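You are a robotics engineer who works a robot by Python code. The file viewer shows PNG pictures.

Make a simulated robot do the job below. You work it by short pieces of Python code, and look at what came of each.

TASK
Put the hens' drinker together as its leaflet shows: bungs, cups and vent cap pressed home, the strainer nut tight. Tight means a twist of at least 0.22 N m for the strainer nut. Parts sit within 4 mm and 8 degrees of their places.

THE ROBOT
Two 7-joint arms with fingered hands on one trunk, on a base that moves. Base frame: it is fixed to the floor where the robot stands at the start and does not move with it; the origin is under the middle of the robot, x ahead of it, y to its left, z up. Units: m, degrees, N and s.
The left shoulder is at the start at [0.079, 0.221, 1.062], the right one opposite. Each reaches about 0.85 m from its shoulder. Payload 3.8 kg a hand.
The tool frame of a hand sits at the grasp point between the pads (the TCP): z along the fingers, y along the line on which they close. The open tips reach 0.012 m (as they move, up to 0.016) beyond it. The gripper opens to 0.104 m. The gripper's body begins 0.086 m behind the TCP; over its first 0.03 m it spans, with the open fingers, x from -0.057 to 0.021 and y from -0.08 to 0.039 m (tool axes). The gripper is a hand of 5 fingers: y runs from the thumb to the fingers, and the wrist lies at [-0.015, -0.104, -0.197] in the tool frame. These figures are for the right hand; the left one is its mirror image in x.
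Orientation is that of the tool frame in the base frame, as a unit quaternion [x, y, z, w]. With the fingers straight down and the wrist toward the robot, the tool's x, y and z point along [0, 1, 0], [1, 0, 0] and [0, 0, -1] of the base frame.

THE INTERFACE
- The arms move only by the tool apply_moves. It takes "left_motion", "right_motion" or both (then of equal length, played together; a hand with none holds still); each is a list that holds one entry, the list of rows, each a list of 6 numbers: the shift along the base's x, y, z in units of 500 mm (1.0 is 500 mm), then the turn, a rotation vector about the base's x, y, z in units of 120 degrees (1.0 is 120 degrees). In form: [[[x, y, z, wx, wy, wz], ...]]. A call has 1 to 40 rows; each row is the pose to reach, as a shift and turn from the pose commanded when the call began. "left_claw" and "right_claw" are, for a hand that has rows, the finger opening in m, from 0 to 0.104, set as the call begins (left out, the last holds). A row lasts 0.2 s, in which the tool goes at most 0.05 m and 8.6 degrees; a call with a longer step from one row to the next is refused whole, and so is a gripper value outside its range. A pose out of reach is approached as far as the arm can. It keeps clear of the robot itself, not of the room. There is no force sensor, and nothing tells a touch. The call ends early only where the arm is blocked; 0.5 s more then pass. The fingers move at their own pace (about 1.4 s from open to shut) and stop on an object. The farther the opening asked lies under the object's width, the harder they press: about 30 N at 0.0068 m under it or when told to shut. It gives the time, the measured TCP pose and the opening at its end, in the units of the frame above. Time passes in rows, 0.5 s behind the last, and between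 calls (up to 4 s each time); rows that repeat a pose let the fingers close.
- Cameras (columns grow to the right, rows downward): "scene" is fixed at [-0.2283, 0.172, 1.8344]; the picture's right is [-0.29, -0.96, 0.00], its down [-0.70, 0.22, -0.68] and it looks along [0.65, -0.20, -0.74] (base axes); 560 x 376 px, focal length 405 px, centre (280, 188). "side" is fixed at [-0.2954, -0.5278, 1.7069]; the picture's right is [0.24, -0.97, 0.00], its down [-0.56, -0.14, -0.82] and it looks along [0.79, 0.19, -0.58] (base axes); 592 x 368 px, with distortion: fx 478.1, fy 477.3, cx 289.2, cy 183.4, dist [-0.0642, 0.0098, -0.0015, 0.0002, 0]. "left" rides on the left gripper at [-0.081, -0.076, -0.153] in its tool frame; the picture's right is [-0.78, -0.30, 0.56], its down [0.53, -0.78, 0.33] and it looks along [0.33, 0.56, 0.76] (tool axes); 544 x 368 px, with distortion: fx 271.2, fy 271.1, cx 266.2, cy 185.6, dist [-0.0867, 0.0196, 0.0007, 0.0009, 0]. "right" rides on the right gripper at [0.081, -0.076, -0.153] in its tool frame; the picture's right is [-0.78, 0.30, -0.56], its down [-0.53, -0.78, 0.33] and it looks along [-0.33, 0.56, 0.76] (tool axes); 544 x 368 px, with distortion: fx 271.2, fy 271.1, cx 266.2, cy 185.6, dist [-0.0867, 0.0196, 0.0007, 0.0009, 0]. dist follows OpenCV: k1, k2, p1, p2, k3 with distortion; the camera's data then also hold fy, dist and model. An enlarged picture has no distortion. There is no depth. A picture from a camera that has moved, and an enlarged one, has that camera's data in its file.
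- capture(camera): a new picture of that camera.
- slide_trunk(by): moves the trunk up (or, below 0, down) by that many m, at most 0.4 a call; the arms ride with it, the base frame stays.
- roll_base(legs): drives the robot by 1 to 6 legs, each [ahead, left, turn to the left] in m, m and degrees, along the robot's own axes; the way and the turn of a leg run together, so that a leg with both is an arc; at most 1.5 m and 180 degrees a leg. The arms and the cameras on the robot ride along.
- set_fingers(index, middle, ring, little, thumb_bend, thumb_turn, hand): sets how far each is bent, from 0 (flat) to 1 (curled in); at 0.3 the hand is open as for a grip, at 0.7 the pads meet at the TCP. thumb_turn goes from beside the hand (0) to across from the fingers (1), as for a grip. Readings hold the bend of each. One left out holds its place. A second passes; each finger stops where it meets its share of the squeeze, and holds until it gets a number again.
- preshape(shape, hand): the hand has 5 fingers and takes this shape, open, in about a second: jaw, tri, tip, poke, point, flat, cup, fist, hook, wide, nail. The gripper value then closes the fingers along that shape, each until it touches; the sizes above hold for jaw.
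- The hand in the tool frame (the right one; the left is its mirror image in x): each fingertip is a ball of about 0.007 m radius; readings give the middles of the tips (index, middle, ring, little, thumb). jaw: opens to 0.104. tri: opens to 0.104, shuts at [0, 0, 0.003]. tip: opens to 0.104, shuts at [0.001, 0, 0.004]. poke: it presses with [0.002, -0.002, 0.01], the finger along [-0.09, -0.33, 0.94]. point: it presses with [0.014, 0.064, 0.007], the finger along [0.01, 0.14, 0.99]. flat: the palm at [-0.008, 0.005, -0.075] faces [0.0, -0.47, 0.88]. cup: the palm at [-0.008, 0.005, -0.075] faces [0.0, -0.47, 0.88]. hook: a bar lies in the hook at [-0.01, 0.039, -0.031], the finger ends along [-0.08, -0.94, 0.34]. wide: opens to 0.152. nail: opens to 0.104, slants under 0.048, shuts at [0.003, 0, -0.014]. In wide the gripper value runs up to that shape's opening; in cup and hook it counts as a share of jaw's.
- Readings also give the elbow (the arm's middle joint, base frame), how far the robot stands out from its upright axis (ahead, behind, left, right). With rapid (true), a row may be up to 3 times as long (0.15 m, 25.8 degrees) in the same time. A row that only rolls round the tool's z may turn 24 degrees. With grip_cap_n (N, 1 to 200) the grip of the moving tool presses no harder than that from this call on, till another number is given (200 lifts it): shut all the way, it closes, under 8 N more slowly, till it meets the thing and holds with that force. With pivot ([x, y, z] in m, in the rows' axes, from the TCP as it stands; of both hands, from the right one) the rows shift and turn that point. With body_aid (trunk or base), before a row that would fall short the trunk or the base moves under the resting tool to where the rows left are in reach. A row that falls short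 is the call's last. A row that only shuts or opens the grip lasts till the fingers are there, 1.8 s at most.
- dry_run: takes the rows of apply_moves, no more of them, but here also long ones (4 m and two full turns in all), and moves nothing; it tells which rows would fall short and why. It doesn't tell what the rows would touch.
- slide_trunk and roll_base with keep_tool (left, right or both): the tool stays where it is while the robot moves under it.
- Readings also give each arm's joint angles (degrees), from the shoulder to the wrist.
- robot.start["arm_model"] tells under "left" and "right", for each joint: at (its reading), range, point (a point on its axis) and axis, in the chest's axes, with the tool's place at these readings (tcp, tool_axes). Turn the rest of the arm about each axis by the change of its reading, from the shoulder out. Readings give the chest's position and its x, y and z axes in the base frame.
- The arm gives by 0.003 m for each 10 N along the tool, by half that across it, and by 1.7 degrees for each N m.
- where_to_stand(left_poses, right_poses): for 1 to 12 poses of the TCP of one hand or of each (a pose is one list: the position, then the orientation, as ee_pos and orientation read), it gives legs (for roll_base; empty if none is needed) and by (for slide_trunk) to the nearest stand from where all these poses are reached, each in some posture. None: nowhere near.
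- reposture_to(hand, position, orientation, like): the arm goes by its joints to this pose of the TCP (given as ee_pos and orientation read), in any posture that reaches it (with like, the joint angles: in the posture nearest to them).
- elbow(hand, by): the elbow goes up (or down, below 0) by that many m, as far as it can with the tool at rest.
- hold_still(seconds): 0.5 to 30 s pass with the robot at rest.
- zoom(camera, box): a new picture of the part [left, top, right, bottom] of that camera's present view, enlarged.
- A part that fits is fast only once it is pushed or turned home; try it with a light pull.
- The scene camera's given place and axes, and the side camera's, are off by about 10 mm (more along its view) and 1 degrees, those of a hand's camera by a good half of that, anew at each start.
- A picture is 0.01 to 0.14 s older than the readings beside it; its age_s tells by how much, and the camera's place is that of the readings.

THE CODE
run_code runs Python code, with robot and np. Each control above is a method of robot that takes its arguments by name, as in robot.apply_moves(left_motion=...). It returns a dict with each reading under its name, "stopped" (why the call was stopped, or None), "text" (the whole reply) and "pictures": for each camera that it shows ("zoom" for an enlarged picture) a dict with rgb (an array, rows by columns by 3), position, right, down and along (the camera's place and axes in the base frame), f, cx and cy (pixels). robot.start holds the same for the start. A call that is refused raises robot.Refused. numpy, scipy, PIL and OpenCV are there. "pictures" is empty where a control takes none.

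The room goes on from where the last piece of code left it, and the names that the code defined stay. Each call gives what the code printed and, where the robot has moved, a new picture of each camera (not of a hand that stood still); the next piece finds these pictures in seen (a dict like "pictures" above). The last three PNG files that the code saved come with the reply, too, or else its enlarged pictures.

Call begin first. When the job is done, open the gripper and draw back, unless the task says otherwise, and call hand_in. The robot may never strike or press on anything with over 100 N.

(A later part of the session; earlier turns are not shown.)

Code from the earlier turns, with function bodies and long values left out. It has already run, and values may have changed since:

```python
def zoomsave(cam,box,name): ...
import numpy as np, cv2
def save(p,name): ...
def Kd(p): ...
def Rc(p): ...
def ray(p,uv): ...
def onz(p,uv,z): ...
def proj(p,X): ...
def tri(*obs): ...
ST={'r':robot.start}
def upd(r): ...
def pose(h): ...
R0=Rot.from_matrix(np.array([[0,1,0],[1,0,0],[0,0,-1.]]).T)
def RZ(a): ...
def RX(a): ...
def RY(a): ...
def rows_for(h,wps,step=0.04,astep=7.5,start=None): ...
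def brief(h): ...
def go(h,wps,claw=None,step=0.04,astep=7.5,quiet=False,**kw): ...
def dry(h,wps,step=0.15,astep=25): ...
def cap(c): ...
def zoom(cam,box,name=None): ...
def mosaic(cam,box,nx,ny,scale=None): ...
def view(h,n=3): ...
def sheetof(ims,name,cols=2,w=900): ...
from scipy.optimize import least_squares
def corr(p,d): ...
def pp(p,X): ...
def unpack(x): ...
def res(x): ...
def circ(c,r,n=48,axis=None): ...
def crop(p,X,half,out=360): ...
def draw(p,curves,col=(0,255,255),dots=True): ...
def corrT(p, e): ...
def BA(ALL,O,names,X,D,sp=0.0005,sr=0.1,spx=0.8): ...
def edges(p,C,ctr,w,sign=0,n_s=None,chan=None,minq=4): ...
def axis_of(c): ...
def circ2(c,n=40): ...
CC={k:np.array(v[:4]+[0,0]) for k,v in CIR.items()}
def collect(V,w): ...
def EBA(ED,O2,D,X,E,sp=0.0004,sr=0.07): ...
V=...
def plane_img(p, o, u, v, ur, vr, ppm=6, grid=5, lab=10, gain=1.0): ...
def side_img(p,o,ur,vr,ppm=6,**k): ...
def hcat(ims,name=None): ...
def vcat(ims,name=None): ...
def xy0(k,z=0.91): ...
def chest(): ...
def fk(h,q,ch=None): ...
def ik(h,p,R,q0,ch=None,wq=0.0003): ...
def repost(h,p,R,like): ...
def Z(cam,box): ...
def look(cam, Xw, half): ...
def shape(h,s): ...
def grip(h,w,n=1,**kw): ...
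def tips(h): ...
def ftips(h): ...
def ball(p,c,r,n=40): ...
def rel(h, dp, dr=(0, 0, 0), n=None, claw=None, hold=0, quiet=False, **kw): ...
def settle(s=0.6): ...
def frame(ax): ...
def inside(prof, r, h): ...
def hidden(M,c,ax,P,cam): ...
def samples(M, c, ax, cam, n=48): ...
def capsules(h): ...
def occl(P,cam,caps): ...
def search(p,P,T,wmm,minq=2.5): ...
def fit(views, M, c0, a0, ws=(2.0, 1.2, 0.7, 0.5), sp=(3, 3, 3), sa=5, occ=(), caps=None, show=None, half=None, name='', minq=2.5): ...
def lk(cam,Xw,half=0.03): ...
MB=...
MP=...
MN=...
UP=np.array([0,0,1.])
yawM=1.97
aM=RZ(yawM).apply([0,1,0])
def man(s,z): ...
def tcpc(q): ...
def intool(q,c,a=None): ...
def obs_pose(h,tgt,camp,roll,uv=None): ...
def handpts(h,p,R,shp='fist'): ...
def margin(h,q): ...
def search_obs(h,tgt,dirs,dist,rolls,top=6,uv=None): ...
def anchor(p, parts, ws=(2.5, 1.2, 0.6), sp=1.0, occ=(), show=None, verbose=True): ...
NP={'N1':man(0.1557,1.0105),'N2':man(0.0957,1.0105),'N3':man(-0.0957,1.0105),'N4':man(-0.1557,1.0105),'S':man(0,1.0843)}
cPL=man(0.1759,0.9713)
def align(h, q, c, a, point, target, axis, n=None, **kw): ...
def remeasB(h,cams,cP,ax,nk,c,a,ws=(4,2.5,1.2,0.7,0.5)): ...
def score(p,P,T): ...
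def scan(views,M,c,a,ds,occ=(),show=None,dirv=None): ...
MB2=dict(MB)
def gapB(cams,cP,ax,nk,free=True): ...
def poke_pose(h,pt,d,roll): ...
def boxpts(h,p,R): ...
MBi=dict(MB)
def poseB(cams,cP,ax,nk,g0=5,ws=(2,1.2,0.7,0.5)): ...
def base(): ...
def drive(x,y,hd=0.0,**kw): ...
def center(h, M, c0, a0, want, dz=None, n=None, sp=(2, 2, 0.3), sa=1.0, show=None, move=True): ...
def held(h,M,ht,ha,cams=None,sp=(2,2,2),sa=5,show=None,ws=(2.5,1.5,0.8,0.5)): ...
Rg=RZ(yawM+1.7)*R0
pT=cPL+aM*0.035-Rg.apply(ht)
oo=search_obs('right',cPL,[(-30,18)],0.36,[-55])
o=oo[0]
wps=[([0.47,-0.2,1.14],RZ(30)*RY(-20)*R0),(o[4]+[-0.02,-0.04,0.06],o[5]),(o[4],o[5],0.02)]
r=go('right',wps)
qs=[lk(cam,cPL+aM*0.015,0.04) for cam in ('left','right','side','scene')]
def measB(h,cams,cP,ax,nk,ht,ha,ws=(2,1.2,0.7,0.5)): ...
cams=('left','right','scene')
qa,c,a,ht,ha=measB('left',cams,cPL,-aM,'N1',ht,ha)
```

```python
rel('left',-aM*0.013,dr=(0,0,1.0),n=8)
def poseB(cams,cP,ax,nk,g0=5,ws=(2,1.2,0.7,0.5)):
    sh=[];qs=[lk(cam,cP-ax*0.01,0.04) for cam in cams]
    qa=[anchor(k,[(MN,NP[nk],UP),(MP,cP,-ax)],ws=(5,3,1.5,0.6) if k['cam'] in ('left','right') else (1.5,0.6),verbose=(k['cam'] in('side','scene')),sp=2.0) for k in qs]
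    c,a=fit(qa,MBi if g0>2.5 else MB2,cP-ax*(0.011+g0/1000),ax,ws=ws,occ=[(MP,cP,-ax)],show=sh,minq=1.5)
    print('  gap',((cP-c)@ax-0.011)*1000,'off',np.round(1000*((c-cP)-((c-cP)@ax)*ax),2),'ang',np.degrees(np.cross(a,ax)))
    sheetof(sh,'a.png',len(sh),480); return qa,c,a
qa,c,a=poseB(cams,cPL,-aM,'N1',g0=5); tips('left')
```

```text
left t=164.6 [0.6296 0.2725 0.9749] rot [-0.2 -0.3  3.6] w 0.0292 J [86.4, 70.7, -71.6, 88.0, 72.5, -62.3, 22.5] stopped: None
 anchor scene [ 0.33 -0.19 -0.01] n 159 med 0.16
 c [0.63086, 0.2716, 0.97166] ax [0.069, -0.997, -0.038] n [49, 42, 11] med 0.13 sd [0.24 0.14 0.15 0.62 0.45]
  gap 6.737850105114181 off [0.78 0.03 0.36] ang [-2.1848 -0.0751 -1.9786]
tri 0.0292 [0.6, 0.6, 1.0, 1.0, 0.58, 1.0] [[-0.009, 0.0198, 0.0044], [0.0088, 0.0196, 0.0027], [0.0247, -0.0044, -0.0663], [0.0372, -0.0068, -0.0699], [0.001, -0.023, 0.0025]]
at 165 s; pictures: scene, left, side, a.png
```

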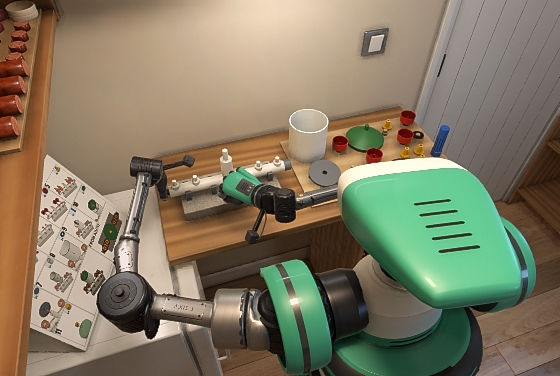

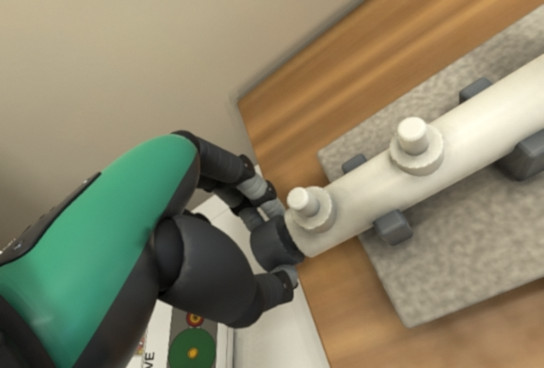

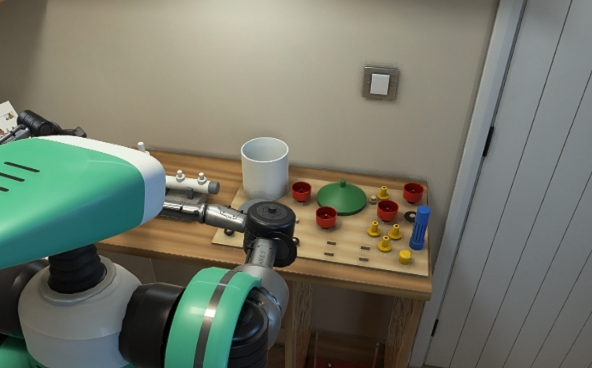

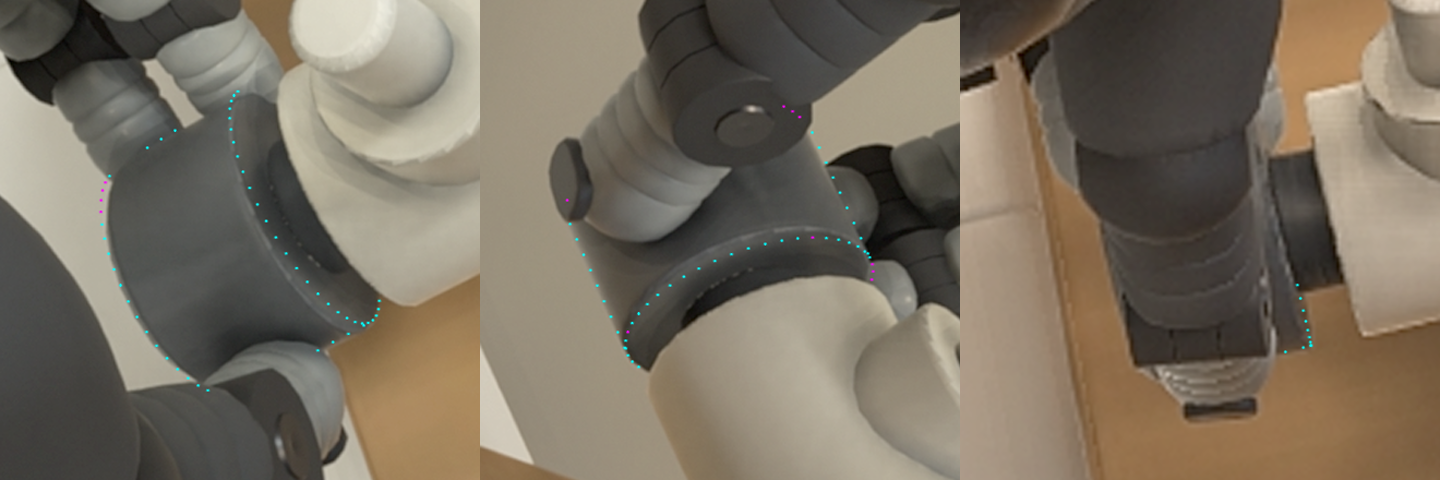

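```python
rel('left',-aM*0.003+[-0.001,0,0],n=3)
qa,c,a=poseB(cams,cPL,-aM,'N1',g0=5.5)
rel('left',aM*0.001,n=1)
grip('left',0.052,grip_cap_n=200)
rel('left',[0,0.003,0.05],n=4)
qa,c,a=poseB(cams,cPL,-aM,'N1',g0=5.5)
bkL=cPL+aM*0.028
d=-aM*np.cos(np.radians(33))-UP*np.sin(np.radians(33))
for roll in (-15,-28,-45,-60):
    p_,R_=poke_pose('left',bkL,d,roll); q,ep,er=ik('left',p_,R_,ST['r']['left_joint angles']); pts=fk('left',q)[2]
    print(roll,q,ep,'wrist',pts[5].round(2),'elbow',pts[3].round(2))
```

```text
left t=165.6 [0.629  0.2711 0.9741] rot [-0.2 -0.3  3.8] w 0.0296 J [86.4, 70.8, -71.5, 88.5, 72.1, -62.5, 23.1] stopped: None
 anchor scene [ 0.36 -0.18 -0.03] n 159 med 0.15
 c [0.63145, 0.27029, 0.97133] ax [-0.033, -0.999, -0.015] n [53, 46, 16] med 0.18 sd [0.18 0.15 0.15 0.58 0.41]
  gap 5.40664351325413 off [1.33 0.05 0.03] ang [-0.8595 -0.0296  3.8608]
left t=166.0 [0.6287 0.2711 0.9737] rot [-0.3 -0.2  4. ] w 0.0295 J [86.3, 70.9, -71.5, 88.5, 72.4, -62.4, 23.2] stopped: None
left t=169.1 [0.6281 0.2705 1.0241] rot [-0.5 -0.2  3.7] w 0.0512 J [90.4, 69.5, -68.2, 86.7, 74.2, -69.3, 20.7] stopped: None
 anchor scene [ 0.48 -0.2  -0.12] n 159 med 0.15
 c [0.63081, 0.2701, 0.97077] ax [0.012, -1.0, 0.01] n [68, 67, 66] med 0.23 sd [0.16 0.1  0.14 0.42 0.28]
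  gap 5.236422591084113 off [ 0.68  0.02 -0.53] ang [0.5815 0.02   1.3026]
-15 [ 21.  66.  -3.  82. 108. -42.  23.] 4.057615787415745e-05 wrist [0.46 0.41 1.06] elbow [0.13 0.34 1.04]
-28 [ 34.  78. -25.  86. 104. -39.  46.] 2.5847765139708287e-05 wrist [0.46 0.38 1.09] elbow [0.14 0.36 1.09]
-45 [ 61.  79. -50.  86.  91. -52.  71.] 2.553237925948417e-07 wrist [0.48 0.36 1.13] elbow [0.15 0.36 1.12]
-60 [ 80.  74. -65.  82.  86. -66.  84.] 4.0639924293999517e-07 wrist [0.51 0.34 1.16] elbow [0.18 0.35 1.13]
at 169 s; pictures: scene, left, side, a.png
```

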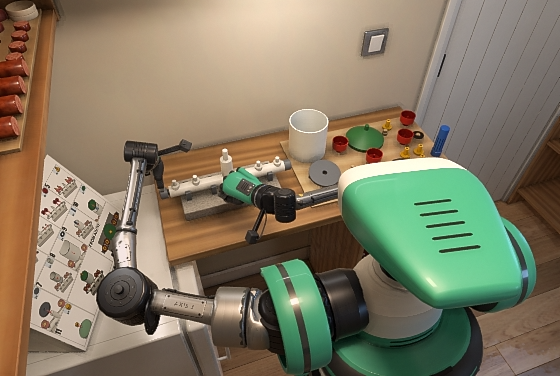

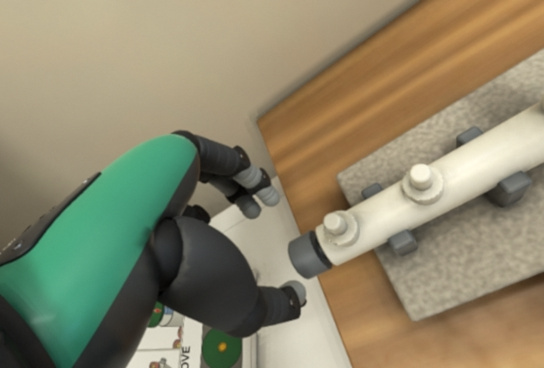

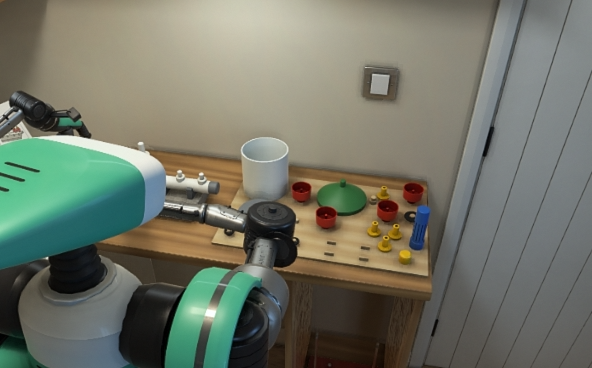

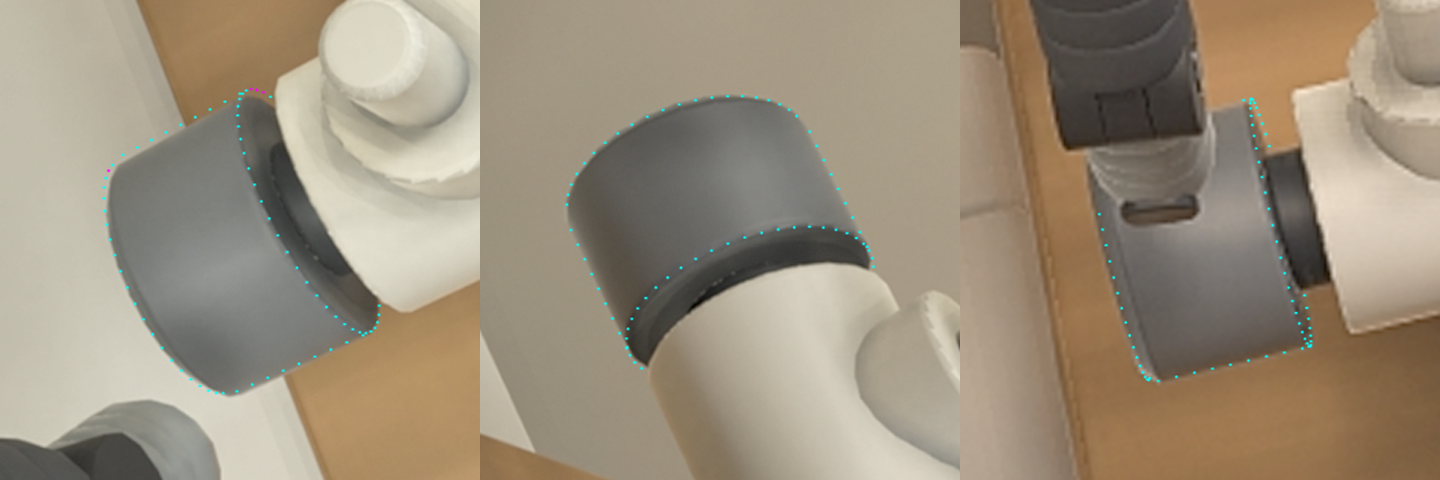

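```python
go('left',[([0.61,0.29,1.06],None,0.02)])
shape('left','poke')
pP,RP=poke_pose('left',bkL+[-0.002,0,-0.002],d,-35)
wps=[(pP+[-0.01,0.025,0.06],RP),(pP+aM*0.014+[0,0,0.02],RP,0.015),(pP+aM*0.010,RP,0.008)]
print(robot.dry_run(left_motion=[rows_for('left',wps)])['text'])
r=go('left',wps); print(r['left_elbow'])
qs=[lk(cam,bkL,0.05) for cam in ('left','right','scene')]
sheetof([draw(k,[bkL,bkL+aM*0.012,bkL+aM*0.017,ball(k,bkL+aM*0.017,0.0065)]) for k in qs],'a.png',3,640)
```

```text
left t=170.1 [0.6105 0.2903 1.0608] rot [-0.5 -0.2  3.7] w 0.0512 J [92.6, 72.0, -66.2, 86.8, 76.6, -73.1, 17.7] stopped: None
every row is in reach
left fingertips at the last pose, as now bent (base frame): [[0.628, 0.3, 0.971], [0.601, 0.334, 0.992], [0.587, 0.342, 0.985], [0.577, 0.351, 0.979], [0.616, 0.327, 1.003]]
left t=175.2 [0.6256 0.3014 0.9734] rot [-54.6  -2.9  41.8] w 0.0 J [70.2, 82.8, -66.4, 84.3, 107.2, -38.4, 52.6] stopped: None
[0.1405, 0.3648, 1.1336]
at 175 s; pictures: scene, left, side, a.png
```

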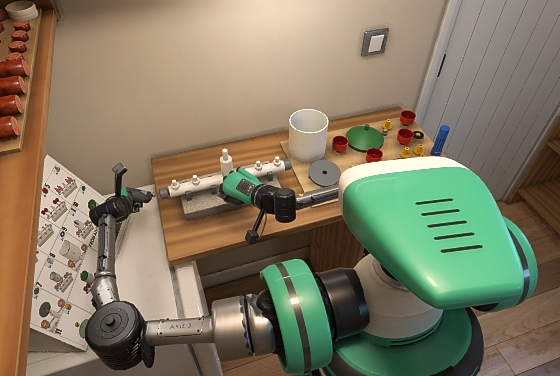

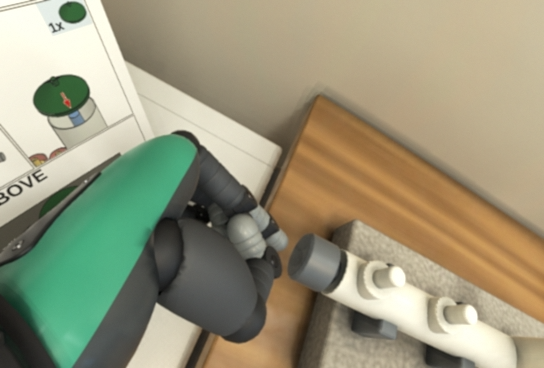

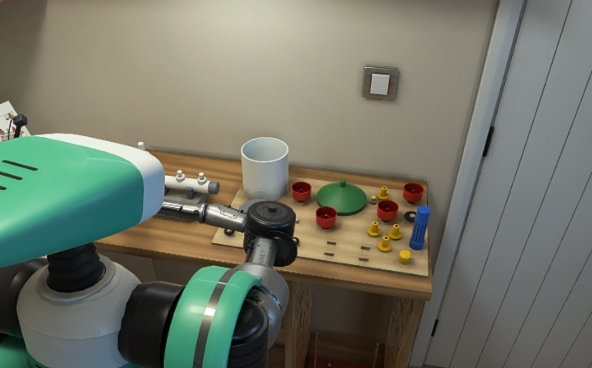

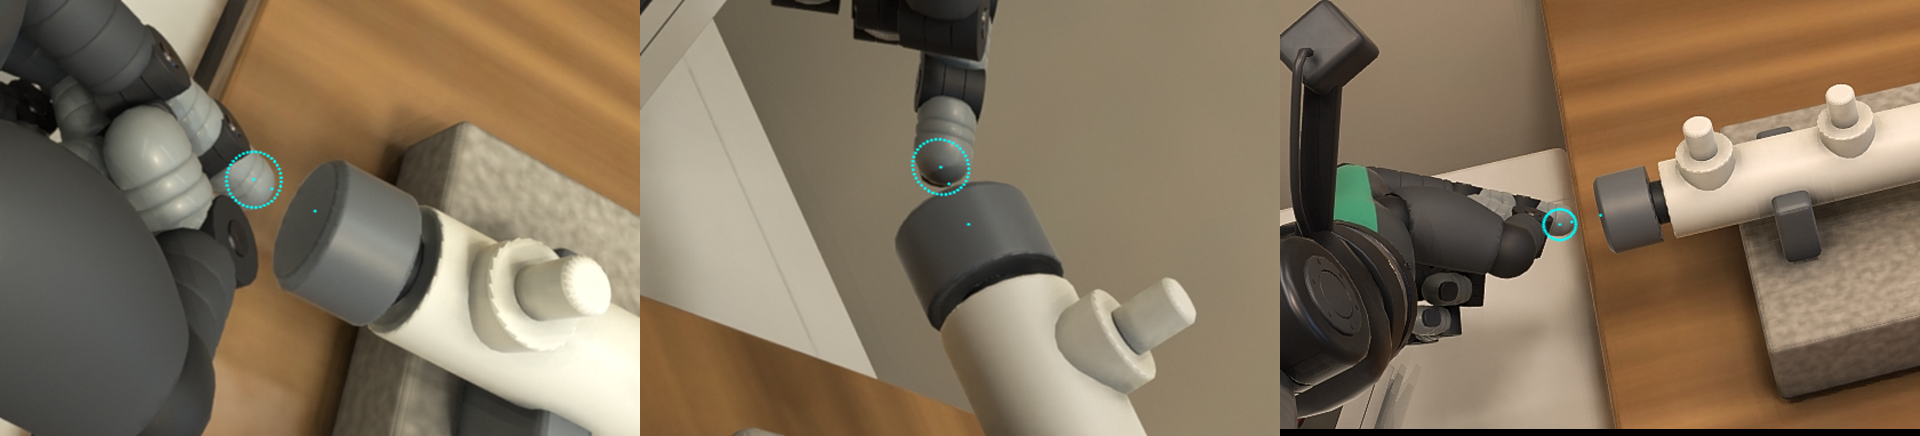

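```python
rel('left',-aM*0.014,n=6)
rel('left',-aM*0.005+[-0.001,0,0.001],n=4)
qa,c,a=poseB(('right','scene'),cPL,-aM,'N1',g0=3,ws=(3.5,2,1,0.5))
```

```text
left t=176.6 [0.6237 0.2897 0.9732] rot [-54.6  -3.1  42. ] w 0.0 J [70.2, 83.1, -66.5, 87.0, 104.2, -37.7, 56.5] stopped: None
left t=177.7 [0.6223 0.2875 0.9742] rot [-54.4  -3.1  42.1] w 0.0 J [70.3, 83.3, -66.5, 87.8, 103.1, -37.4, 57.8] stopped: None
 anchor scene [ 0.4  -0.27  0.02] n 159 med 0.12
 c [0.63031, 0.26923, 0.97176] ax [0.056, -0.998, -0.021] n [66, 84] med 0.19 sd [0.22 0.07 0.18 0.31 0.31]
  gap 4.385488529569895 off [0.15 0.01 0.46] ang [-1.2057 -0.0415 -1.2333]
at 178 s; pictures: scene, left, side, a.png
```

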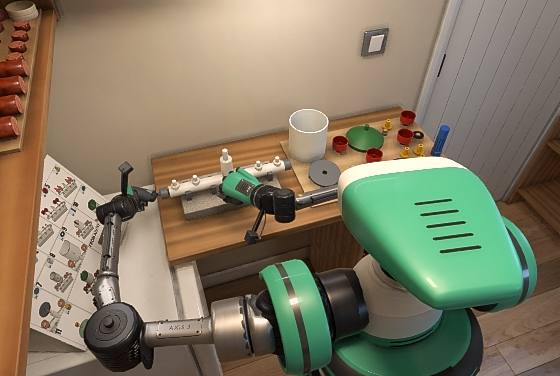

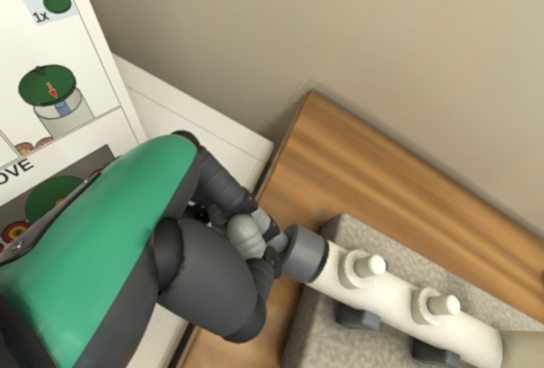

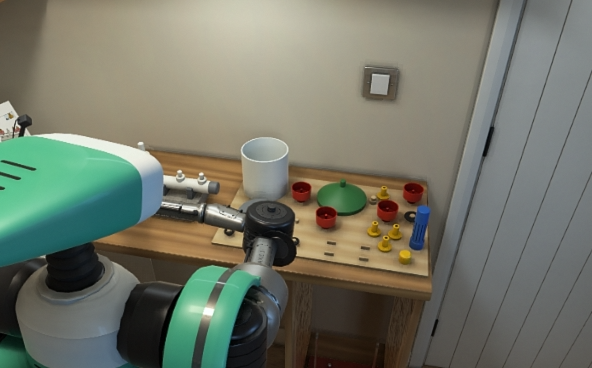

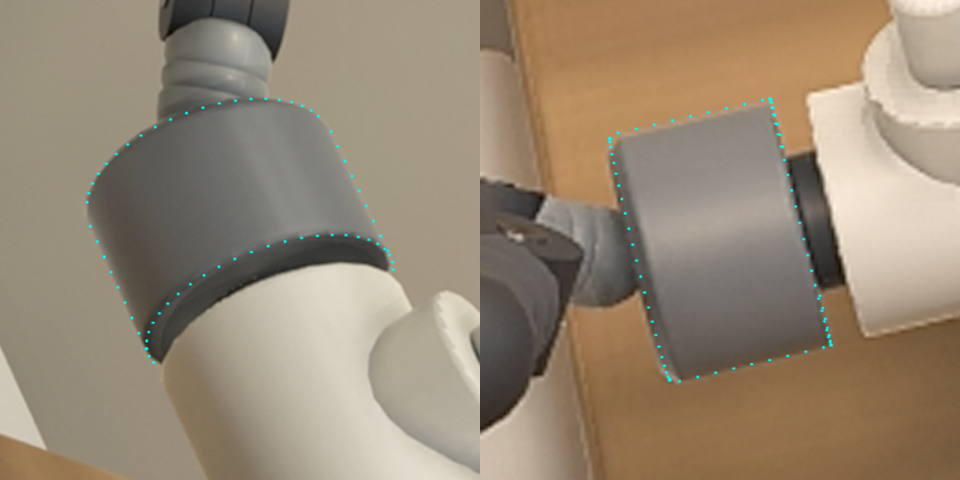

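```python
rel('left',-aM*0.005+[0.001,0,0],n=5)
qa,c,a=poseB(('right','scene'),cPL,-aM,'N1',g0=1.5,ws=(3.5,2,1,0.5))
```

```text
left t=179.3 [0.6236 0.2833 0.9746] rot [-54.4  -3.1  42.1] w 0.0 J [70.4, 83.2, -66.5, 88.4, 102.0, -37.4, 59.1] stopped: None
 anchor scene [ 0.26 -0.23  0.15] n 159 med 0.16
 c [0.63144, 0.26495, 0.97151] ax [-0.016, -1.0, 0.021] n [37, 43] med 0.15 sd [0.24 0.26 0.18 0.99 0.88]
  gap 0.06715076159242127 off [1.13 0.04 0.21] ang [1.1796 0.0406 2.8988]
at 180 s; pictures: scene, left, side, a.png
```

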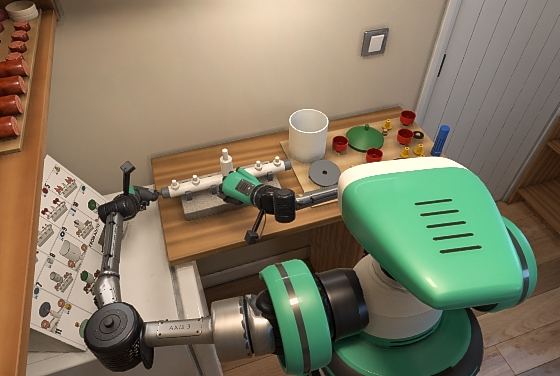

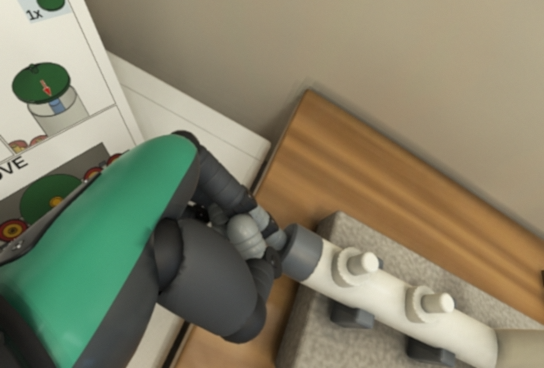

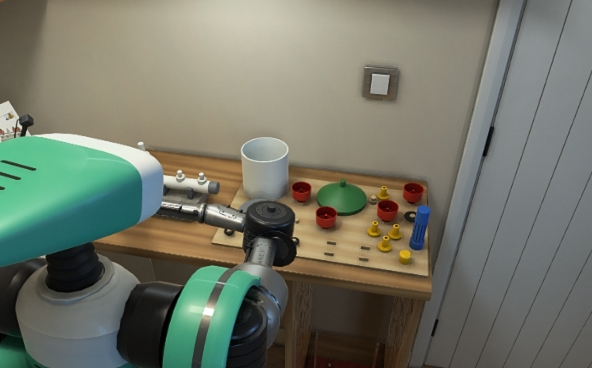

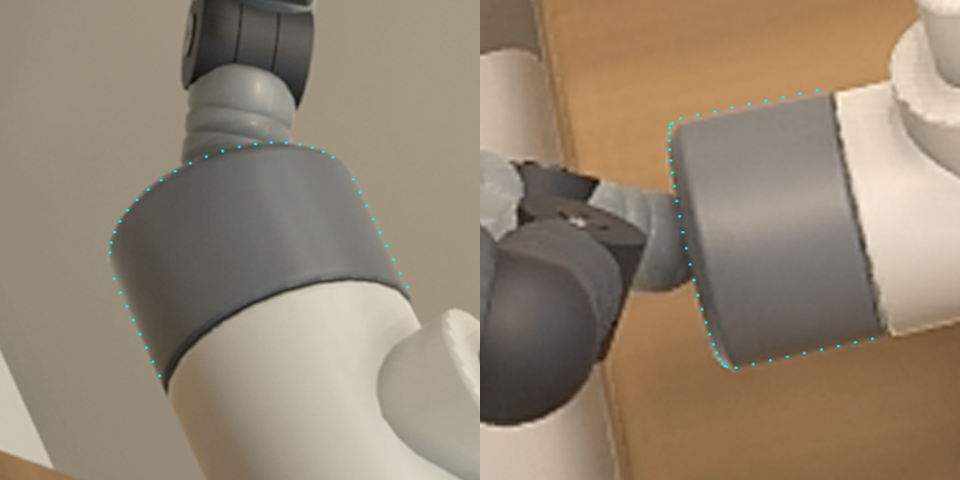

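```python
rel('left',-aM*0.002,n=2,hold=1)
rel('left',aM*0.022,n=4)
go('left',[(pP+[-0.02,0.02,0.09],RP,0.02),([0.53,0.22,1.14],RZ(-10)*R0)])
def MWf(ro,ri,t): return dict(prof=[(ri,-t/2),(ro,-t/2),(ro,t/2),(ri,t/2)],edges=[('c',ro-0.15,t/2-0.15),('c',ro-0.15,-t/2+0.15),('c',ri,t/2),('c',ri,-t/2)],half=0.022,gain=1.5)
def dimfit(views,Mf,par,c,a,sel=None,occ=(),w=0.7,it=2):
    par=np.array(par,float);c=np.array(c,float)
    for _ in range(it):
        M=Mf(*par);data=[]
        for p in views:
            P,T,I=samples(M,c,a,p['position']);vis=~hidden(M,c,a,P,p['position'])
            for m_,c_,a_ in occ: vis&=~hidden(m_,np.array(c_),np.array(a_),P,p['position'])
            ok,Q,N,ppm=search(p,P,T,w,6);data.append((p,ok&vis,Q,N,ppm))
        def res(x):
            M=Mf(*(par+x[3:]));return np.concatenate([((pp(p,samples(M,c+x[:3]/1000,a,p['position'])[0][ok])-Q[ok])*N[ok]).sum(1)/ppm/0.15 for p,ok,Q,N,ppm in data]+[x*0.5])
        x=least_squares(res,np.zeros(3+len(par)),loss='cauchy',max_nfev=20).x;par=par+x[3:];c=c+x[:3]/1000
    print('dims',par,'c',c,'med',np.median(abs(res(x)))*0.15);return par,c
PEG=dict(prof=[(0,-14),(8,-14),(8,-6.5),(5.2,-6.5),(5.2,0),(0,0)],edges=[('c',5,-0.2)],half=0.02)
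WP={}
for k in ('W1','W2','W3','W4'):
    par,c=dimfit([V[i] for i in (1,2,3,7,9,10,11,16) if not (k=='W2' and i==16)],MWf,[13,6.5,3],CC[k][:3]-[0,0,0.0046],UP,occ=[(PEG,CC[k][:3],UP)]);WP[k]=c
par,cBW=dimfit([V[i] for i in (8,9,17)],MWf,[20.5,8,3],CC['BW'][:3]-[0,0,0.005],UP,occ=[(dict(prof=[(0,-14),(10,-14),(10,-6.5),(7.2,-6.5),(7.2,0),(0,0)]),CC['BW'][:3],UP)])
```

```text
left t=180.6 [0.6243 0.283  0.9732] rot [-54.4  -3.2  42.3] w 0.0 J [70.3, 83.3, -66.5, 88.7, 101.5, -37.2, 59.7] stopped: None
left t=181.9 [0.6237 0.2967 0.973 ] rot [-54.5  -3.   41.8] w 0.0 J [69.6, 82.9, -65.6, 85.4, 105.9, -38.3, 54.1] stopped: None
left t=185.7 [0.5306 0.2207 1.1421] rot [  0.3  -0.2 -10. ] w 0.0 J [92.5, 76.5, -52.1, 102.9, 85.8, -86.4, 14.9] stopped: None
dims [12.8906  5.385   3.0317] c [ 0.5451 -0.1805  0.9193] med 0.15507593198889577
dims [12.8906  4.972   3.3393] c [ 0.5461 -0.2355  0.9192] med 0.3512776625894117
dims [12.8977  4.9411  3.0816] c [ 0.547  -0.2905  0.9193] med 0.2862613225370568
dims [12.9085  4.967   2.9572] c [ 0.5479 -0.3454  0.9194] med 0.25324999372761847
dims [20.9536  6.0385  3.037 ] c [ 0.7094 -0.6226  0.9196] med 0.24814188917709784
at 186 s; pictures: scene, left, side
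```

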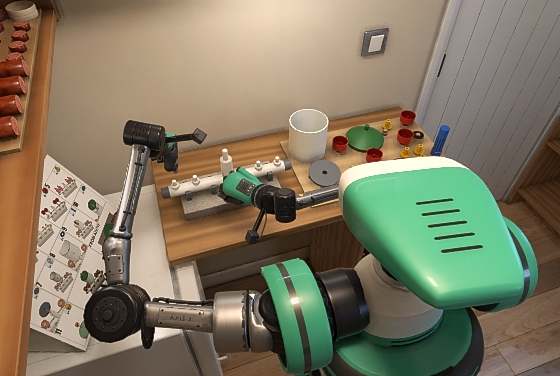

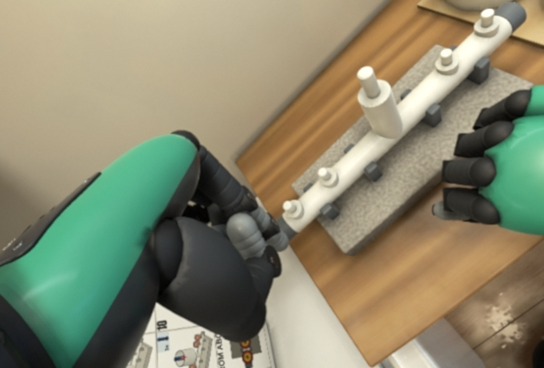

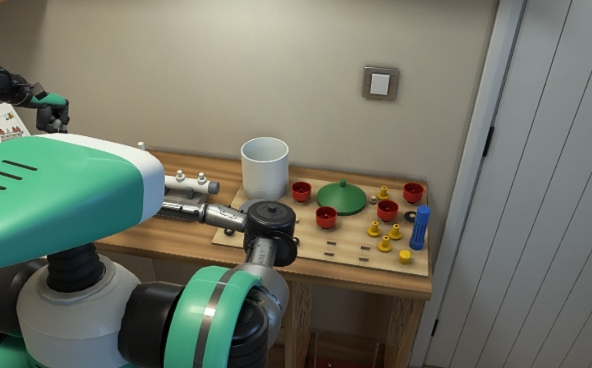

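```python
MW=MWf(13.05,6.5,3); MW['edges']=MW['edges'][:2]+[('c',6.5,1.5),('c',6.5,-1.5)]
MWo=dict(MW); MWo['edges']=MW['edges'][:2]
go('right',[([0.49,0.02,1.11],None),([0.50,-0.25,1.10],RZ(10)*R0)])
shape('right','tri'); shape('left','fist')
oo=search_obs('left',NP['N4']+[0,0.03,0],[(35,15)],0.35,[60]); oL=oo[0]
go('left',[(oL[4]+[-0.03,0.02,0.08],oL[5]),(oL[4],oL[5],0.03)])
Rg=RZ(10)*R0
go('right',[(WP['W4']+[0,0,0.1],Rg),(WP['W4']+[0,0,0.035],Rg,0.02)],claw=0.038)
sh=[]
d=center('right',MWo,WP['W4'],UP,[0,0.0005,0.0025],dz=-0.018,show=sh)
d=center('right',MWo,WP['W4'],UP,[0,0.0005,0.0025],show=sh)
d=center('right',MWo,WP['W4'],UP,[0,0.0005,0.0025],show=sh,move=False)
sh+=[lk('right',WP['W4'],0.03),lk('side',WP['W4'],0.03)]; sheetof(sh[2:],'a.png',3,600); tips('right')
```

```text
right t=188.3 [ 0.5022 -0.2506  1.1015] rot [ 0.5 -0.3 10.4] w 0.0 J [85.8, 42.8, -50.1, 120.1, 64.2, -101.9, 53.2] stopped: None
0 m18 az35 el15 roll60 [0.5372 0.1202 1.0638] [ 98.  98. -90. 126. 120. -15. -58.] zmin 1.031 near 0.182 elbow [0.07 0.37 1.15] turn 60
left t=194.0 [0.5364 0.1207 1.0641] rot [  9.9 -45.3 -49. ] w 0.0959 J [83.7, 98.5, -76.7, 126.7, 124.0, -14.0, -60.4] stopped: None
right t=196.9 [ 0.5474 -0.3447  0.9559] rot [0.1 0.4 9.8] w 0.0376 J [65.2, 60.9, -52.7, 118.7, 56.1, -76.4, 41.6] stopped: None
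 c [0.54719, -0.34535, 0.91941] ax [-0.002, 0.003, 1.0] n [68] med 0.04 sd [0.15 0.12 0.28 0.63 0.7 ]
  in tool [-1.1899 -0.0085 36.5451] need [ -0.5001  -1.3117 -34.0408]
right t=198.0 [ 0.5465 -0.3465  0.9368] rot [0.1 0.4 9.8] w 0.0376 J [63.6, 61.7, -54.6, 118.7, 54.2, -73.5, 42.4] stopped: None
 c [0.5475, -0.34507, 0.91934] ax [0.003, -0.002, 1.0] n [69] med 0.04 sd [0.16 0.13 0.28 0.6  0.65]
  in tool [-0.162   0.6881 16.8456] need [  0.1187  -0.1465 -14.3465]
right t=198.7 [ 0.5473 -0.3469  0.9227] rot [0.1 0.4 9.8] w 0.0376 J [62.1, 61.8, -55.3, 118.3, 52.7, -71.8, 42.7] stopped: None
 c [0.54829, -0.34579, 0.91946] ax [-0.003, 0.002, 1.0] n [67] med 0.04 sd [0.17 0.13 0.28 0.58 0.63]
  in tool [0.5399 0.8485 3.771 ] need [ 0.2429  0.5896 -1.2734]
tri 0.0376 [0.55, 0.56, 0.95, 0.96, 0.56, 1.0] [[0.0081, 0.0263, 0.0045], [-0.0076, 0.026, 0.0036], [-0.025, -0.0067, -0.0548], [-0.0358, -0.0077, -0.0618], [-0.0002, -0.0273, 0.0032]]
at 199 s; pictures: scene, right, left, side, a.png
```

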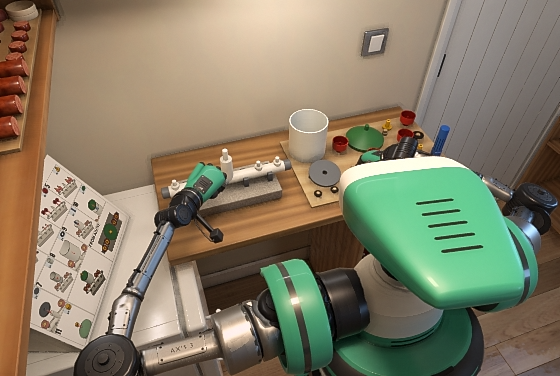

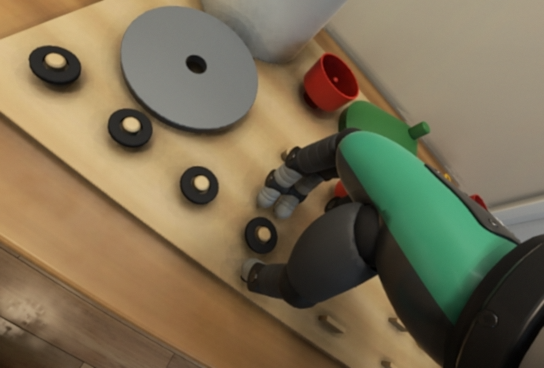

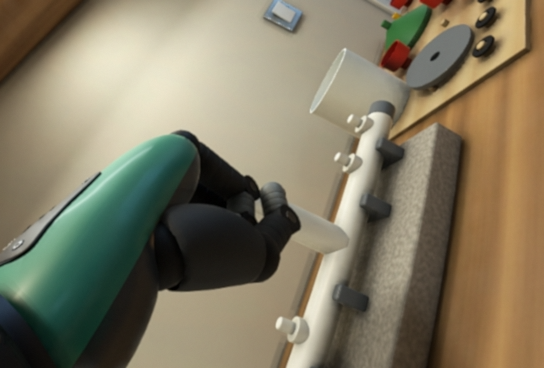

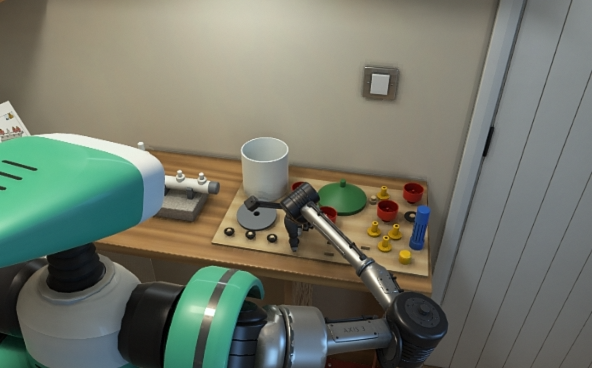

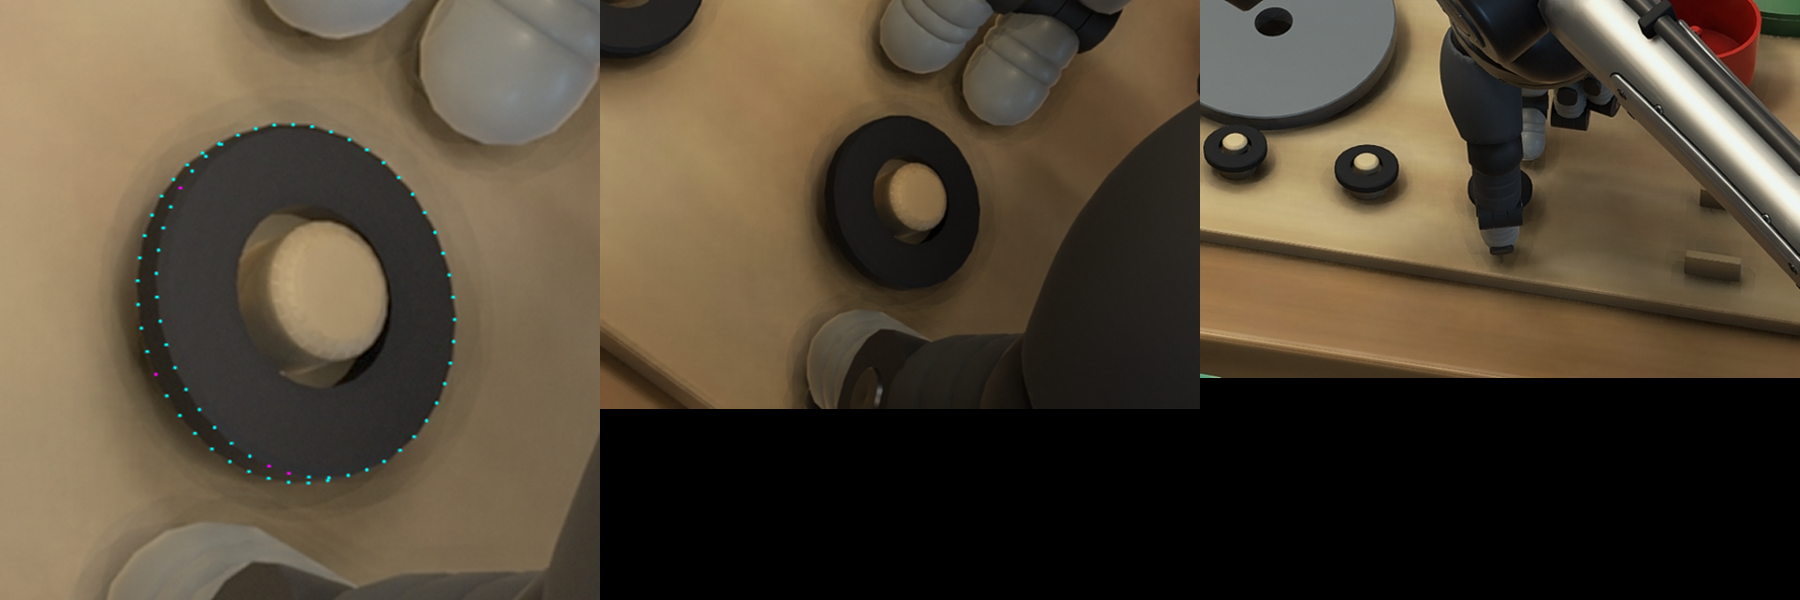

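```python
rel('right',[0.0003,0.0005,-0.0012],n=1)
grip('right',0.0,grip_cap_n=5); tips('right'); sh=[]
ht,ha=held('right',MWo,[0,0.001,0.0028],[0,0,-1],show=sh,sp=(1.5,1.5,1.5))
rel('right',[0,0,0.016],n=4); tips('right')
ht,ha=held('right',MW,ht,ha,show=sh,sp=(1.5,1.5,1.5))
sh+=[lk('side',pose('right')[0],0.03)]; sheetof(sh,'a.png',3,600)
```

```text
right t=199.2 [ 0.5481 -0.3455  0.922 ] rot [0.1 0.4 9.8] w 0.0376 J [62.1, 61.6, -55.3, 118.2, 52.5, -71.9, 42.7] stopped: None
tri 0.0187 [0.63, 0.64, 0.98, 0.99, 0.62, 1.0] [[0.0083, 0.0159, 0.0041], [-0.0088, 0.0149, 0.0036], [-0.0246, -0.0082, -0.0591], [-0.0359, -0.0082, -0.0642], [-0.0001, -0.0181, 0.0032]]
 c [0.54851, -0.34532, 0.91923] ax [-0.028, 0.102, 0.994] n [38] med 0.08 sd [0.63 0.45 1.04 2.49 1.69]
  in tool mm [0.03 1.15 2.39] [ 0.1039 -0.0169 -0.9944]
right t=201.9 [ 0.5487 -0.3469  0.9376] rot [0.  0.3 9.8] w 0.0186 J [63.5, 61.5, -54.3, 118.5, 54.1, -73.7, 42.2] stopped: None
tri 0.0186 [0.63, 0.64, 1.0, 1.0, 0.62, 1.0] [[0.0083, 0.0159, 0.0041], [-0.0088, 0.0149, 0.0036], [-0.0256, -0.0046, -0.0641], [-0.0364, -0.0057, -0.0698], [-0.0001, -0.0181, 0.0032]]
 c [0.54911, -0.34523, 0.93434] ax [-0.0, 0.031, 1.0] n [106] med 0.07 sd [0.54 0.38 0.93 0.9  0.97]
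  in tool mm [-0.3   1.9   1.67] [ 0.0306 -0.0008 -0.9995]
at 202 s; pictures: scene, right, side, a.png
```

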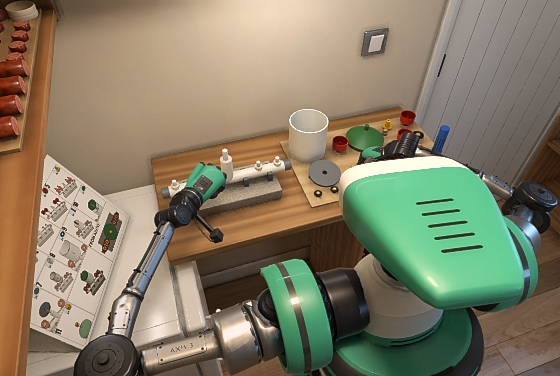

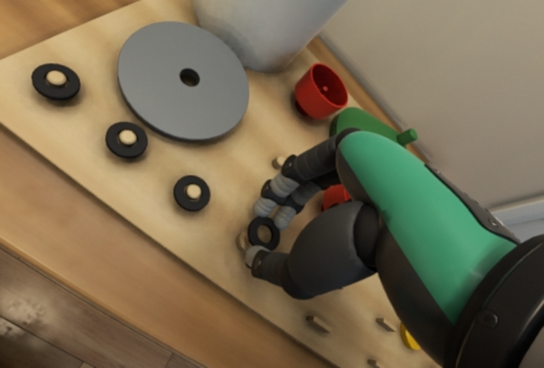

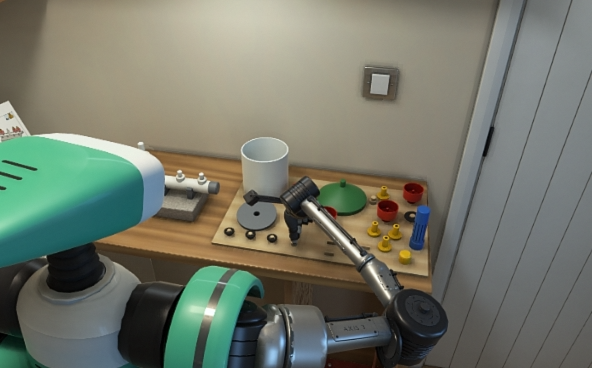

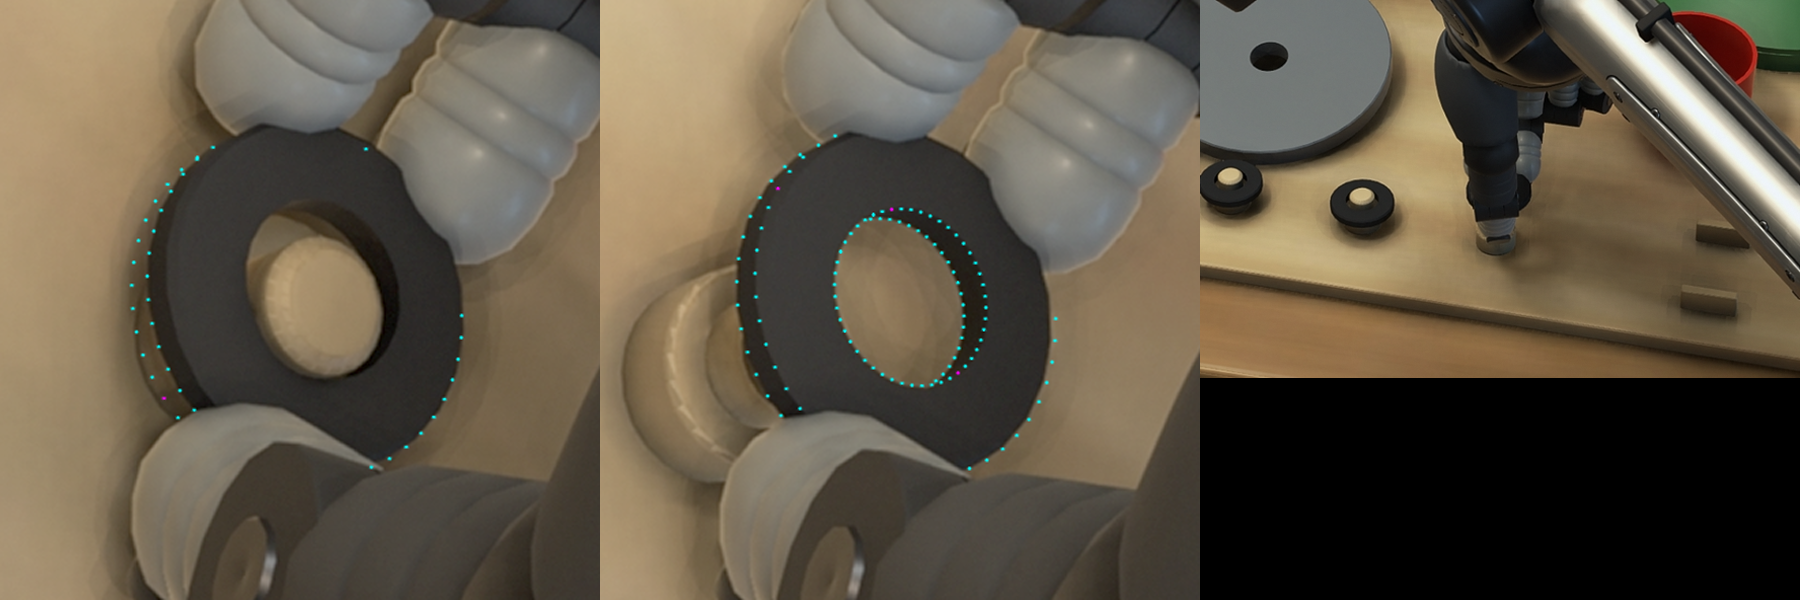

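```python
HT={}
def meas(h,M,cams,anch,tgt,half=0.04,ws=(2,1.2,0.7,0.5),occ=None,sa=5,sp=(2,2,2),name='a.png',extra=None,aws=(4,2.5,1.2,0.6)):
    ht,ha=HT[h];p,R=pose(h);sh=[];occ=anch if occ is None else occ
    c0=p+R.apply(ht);qs=[lk(cam,(c0+np.array(tgt))/2,half) for cam in cams]
    qa=[anchor(k,anch,ws=aws if k['cam'] in ('left','right') else (1.2,0.6),sp=1.5 if k['cam'] in ('left','right') else 0.5,occ=[(M,c0,R.apply(ha))]+list(extra or []),show=sh) for k in qs]
    pc,Rt=tcpc(qa[0]);sh2=[]
    c,a=fit(qa,M,pc+Rt.apply(ht),Rt.apply(ha),ws=ws,occ=list(occ)+list(extra or []),show=sh2,minq=1.5,sa=sa,sp=sp)
    HT[h]=intool(qa[0],c,a);print(' in tool',np.round(HT[h][0]*1000,2),'part-target mm',np.round((c-tgt)*1000,2),'tilt',np.round(np.degrees(a[:2]),1))
    sheetof(sh+sh2 if len(sh)==len(sh2) else sh2,name,len(sh2),400);return qa,c,a
def nip(k): return (MN,NP[k],UP)
MPB=dict(prof=[(0,-60),(17,-60),(17,22),(0,22)],edges=[('s',17,2,17,19),('c',16.6,21.2),('c',16.8,0)],half=0.03)
HT['right']=(ht,ha)
Rg=RZ(15)*R0; tg=NP['N4']+[0,0,0.007]; pT=tg-Rg.apply(ht)
go('right',[([0.55,-0.33,1.0],None),([0.60,-0.13,1.06],Rg),(pT+[0,0,0.02],Rg,0.03),(pT,Rg,0.008)])
qa,c,a=meas('right',MW,('right','left','side','scene'),[nip('N4'),nip('N3')],NP['N4'],half=0.055)
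```

```text
right t=205.1 [ 0.6385 -0.0771  1.0178] rot [ 0.  -0.3 14.9] w 0.0186 J [87.5, 8.3, -64.6, 75.7, 46.6, -83.4, 44.1] stopped: None
 anchor right [-0.93  0.91 -0.94] n 202 med 0.15
 anchor left [ 1.51  0.72 -0.75] n 179 med 0.22
 anchor side [0.14 0.12 0.28] n 197 med 0.23
 anchor scene [ 0.08 -0.05  0.08] n 200 med 0.22
 c [0.64189, -0.07662, 1.01629] ax [-0.016, 0.03, 0.999] n [85, 85, 36, 76] med 0.18 sd [0.1  0.07 0.08 0.5  0.44]
 in tool [-0.55  2.39  2.22] part-target mm [-0.2   0.94  5.79] tilt [-0.9  1.7]
at 205 s; pictures: scene, right, side, a.png
```

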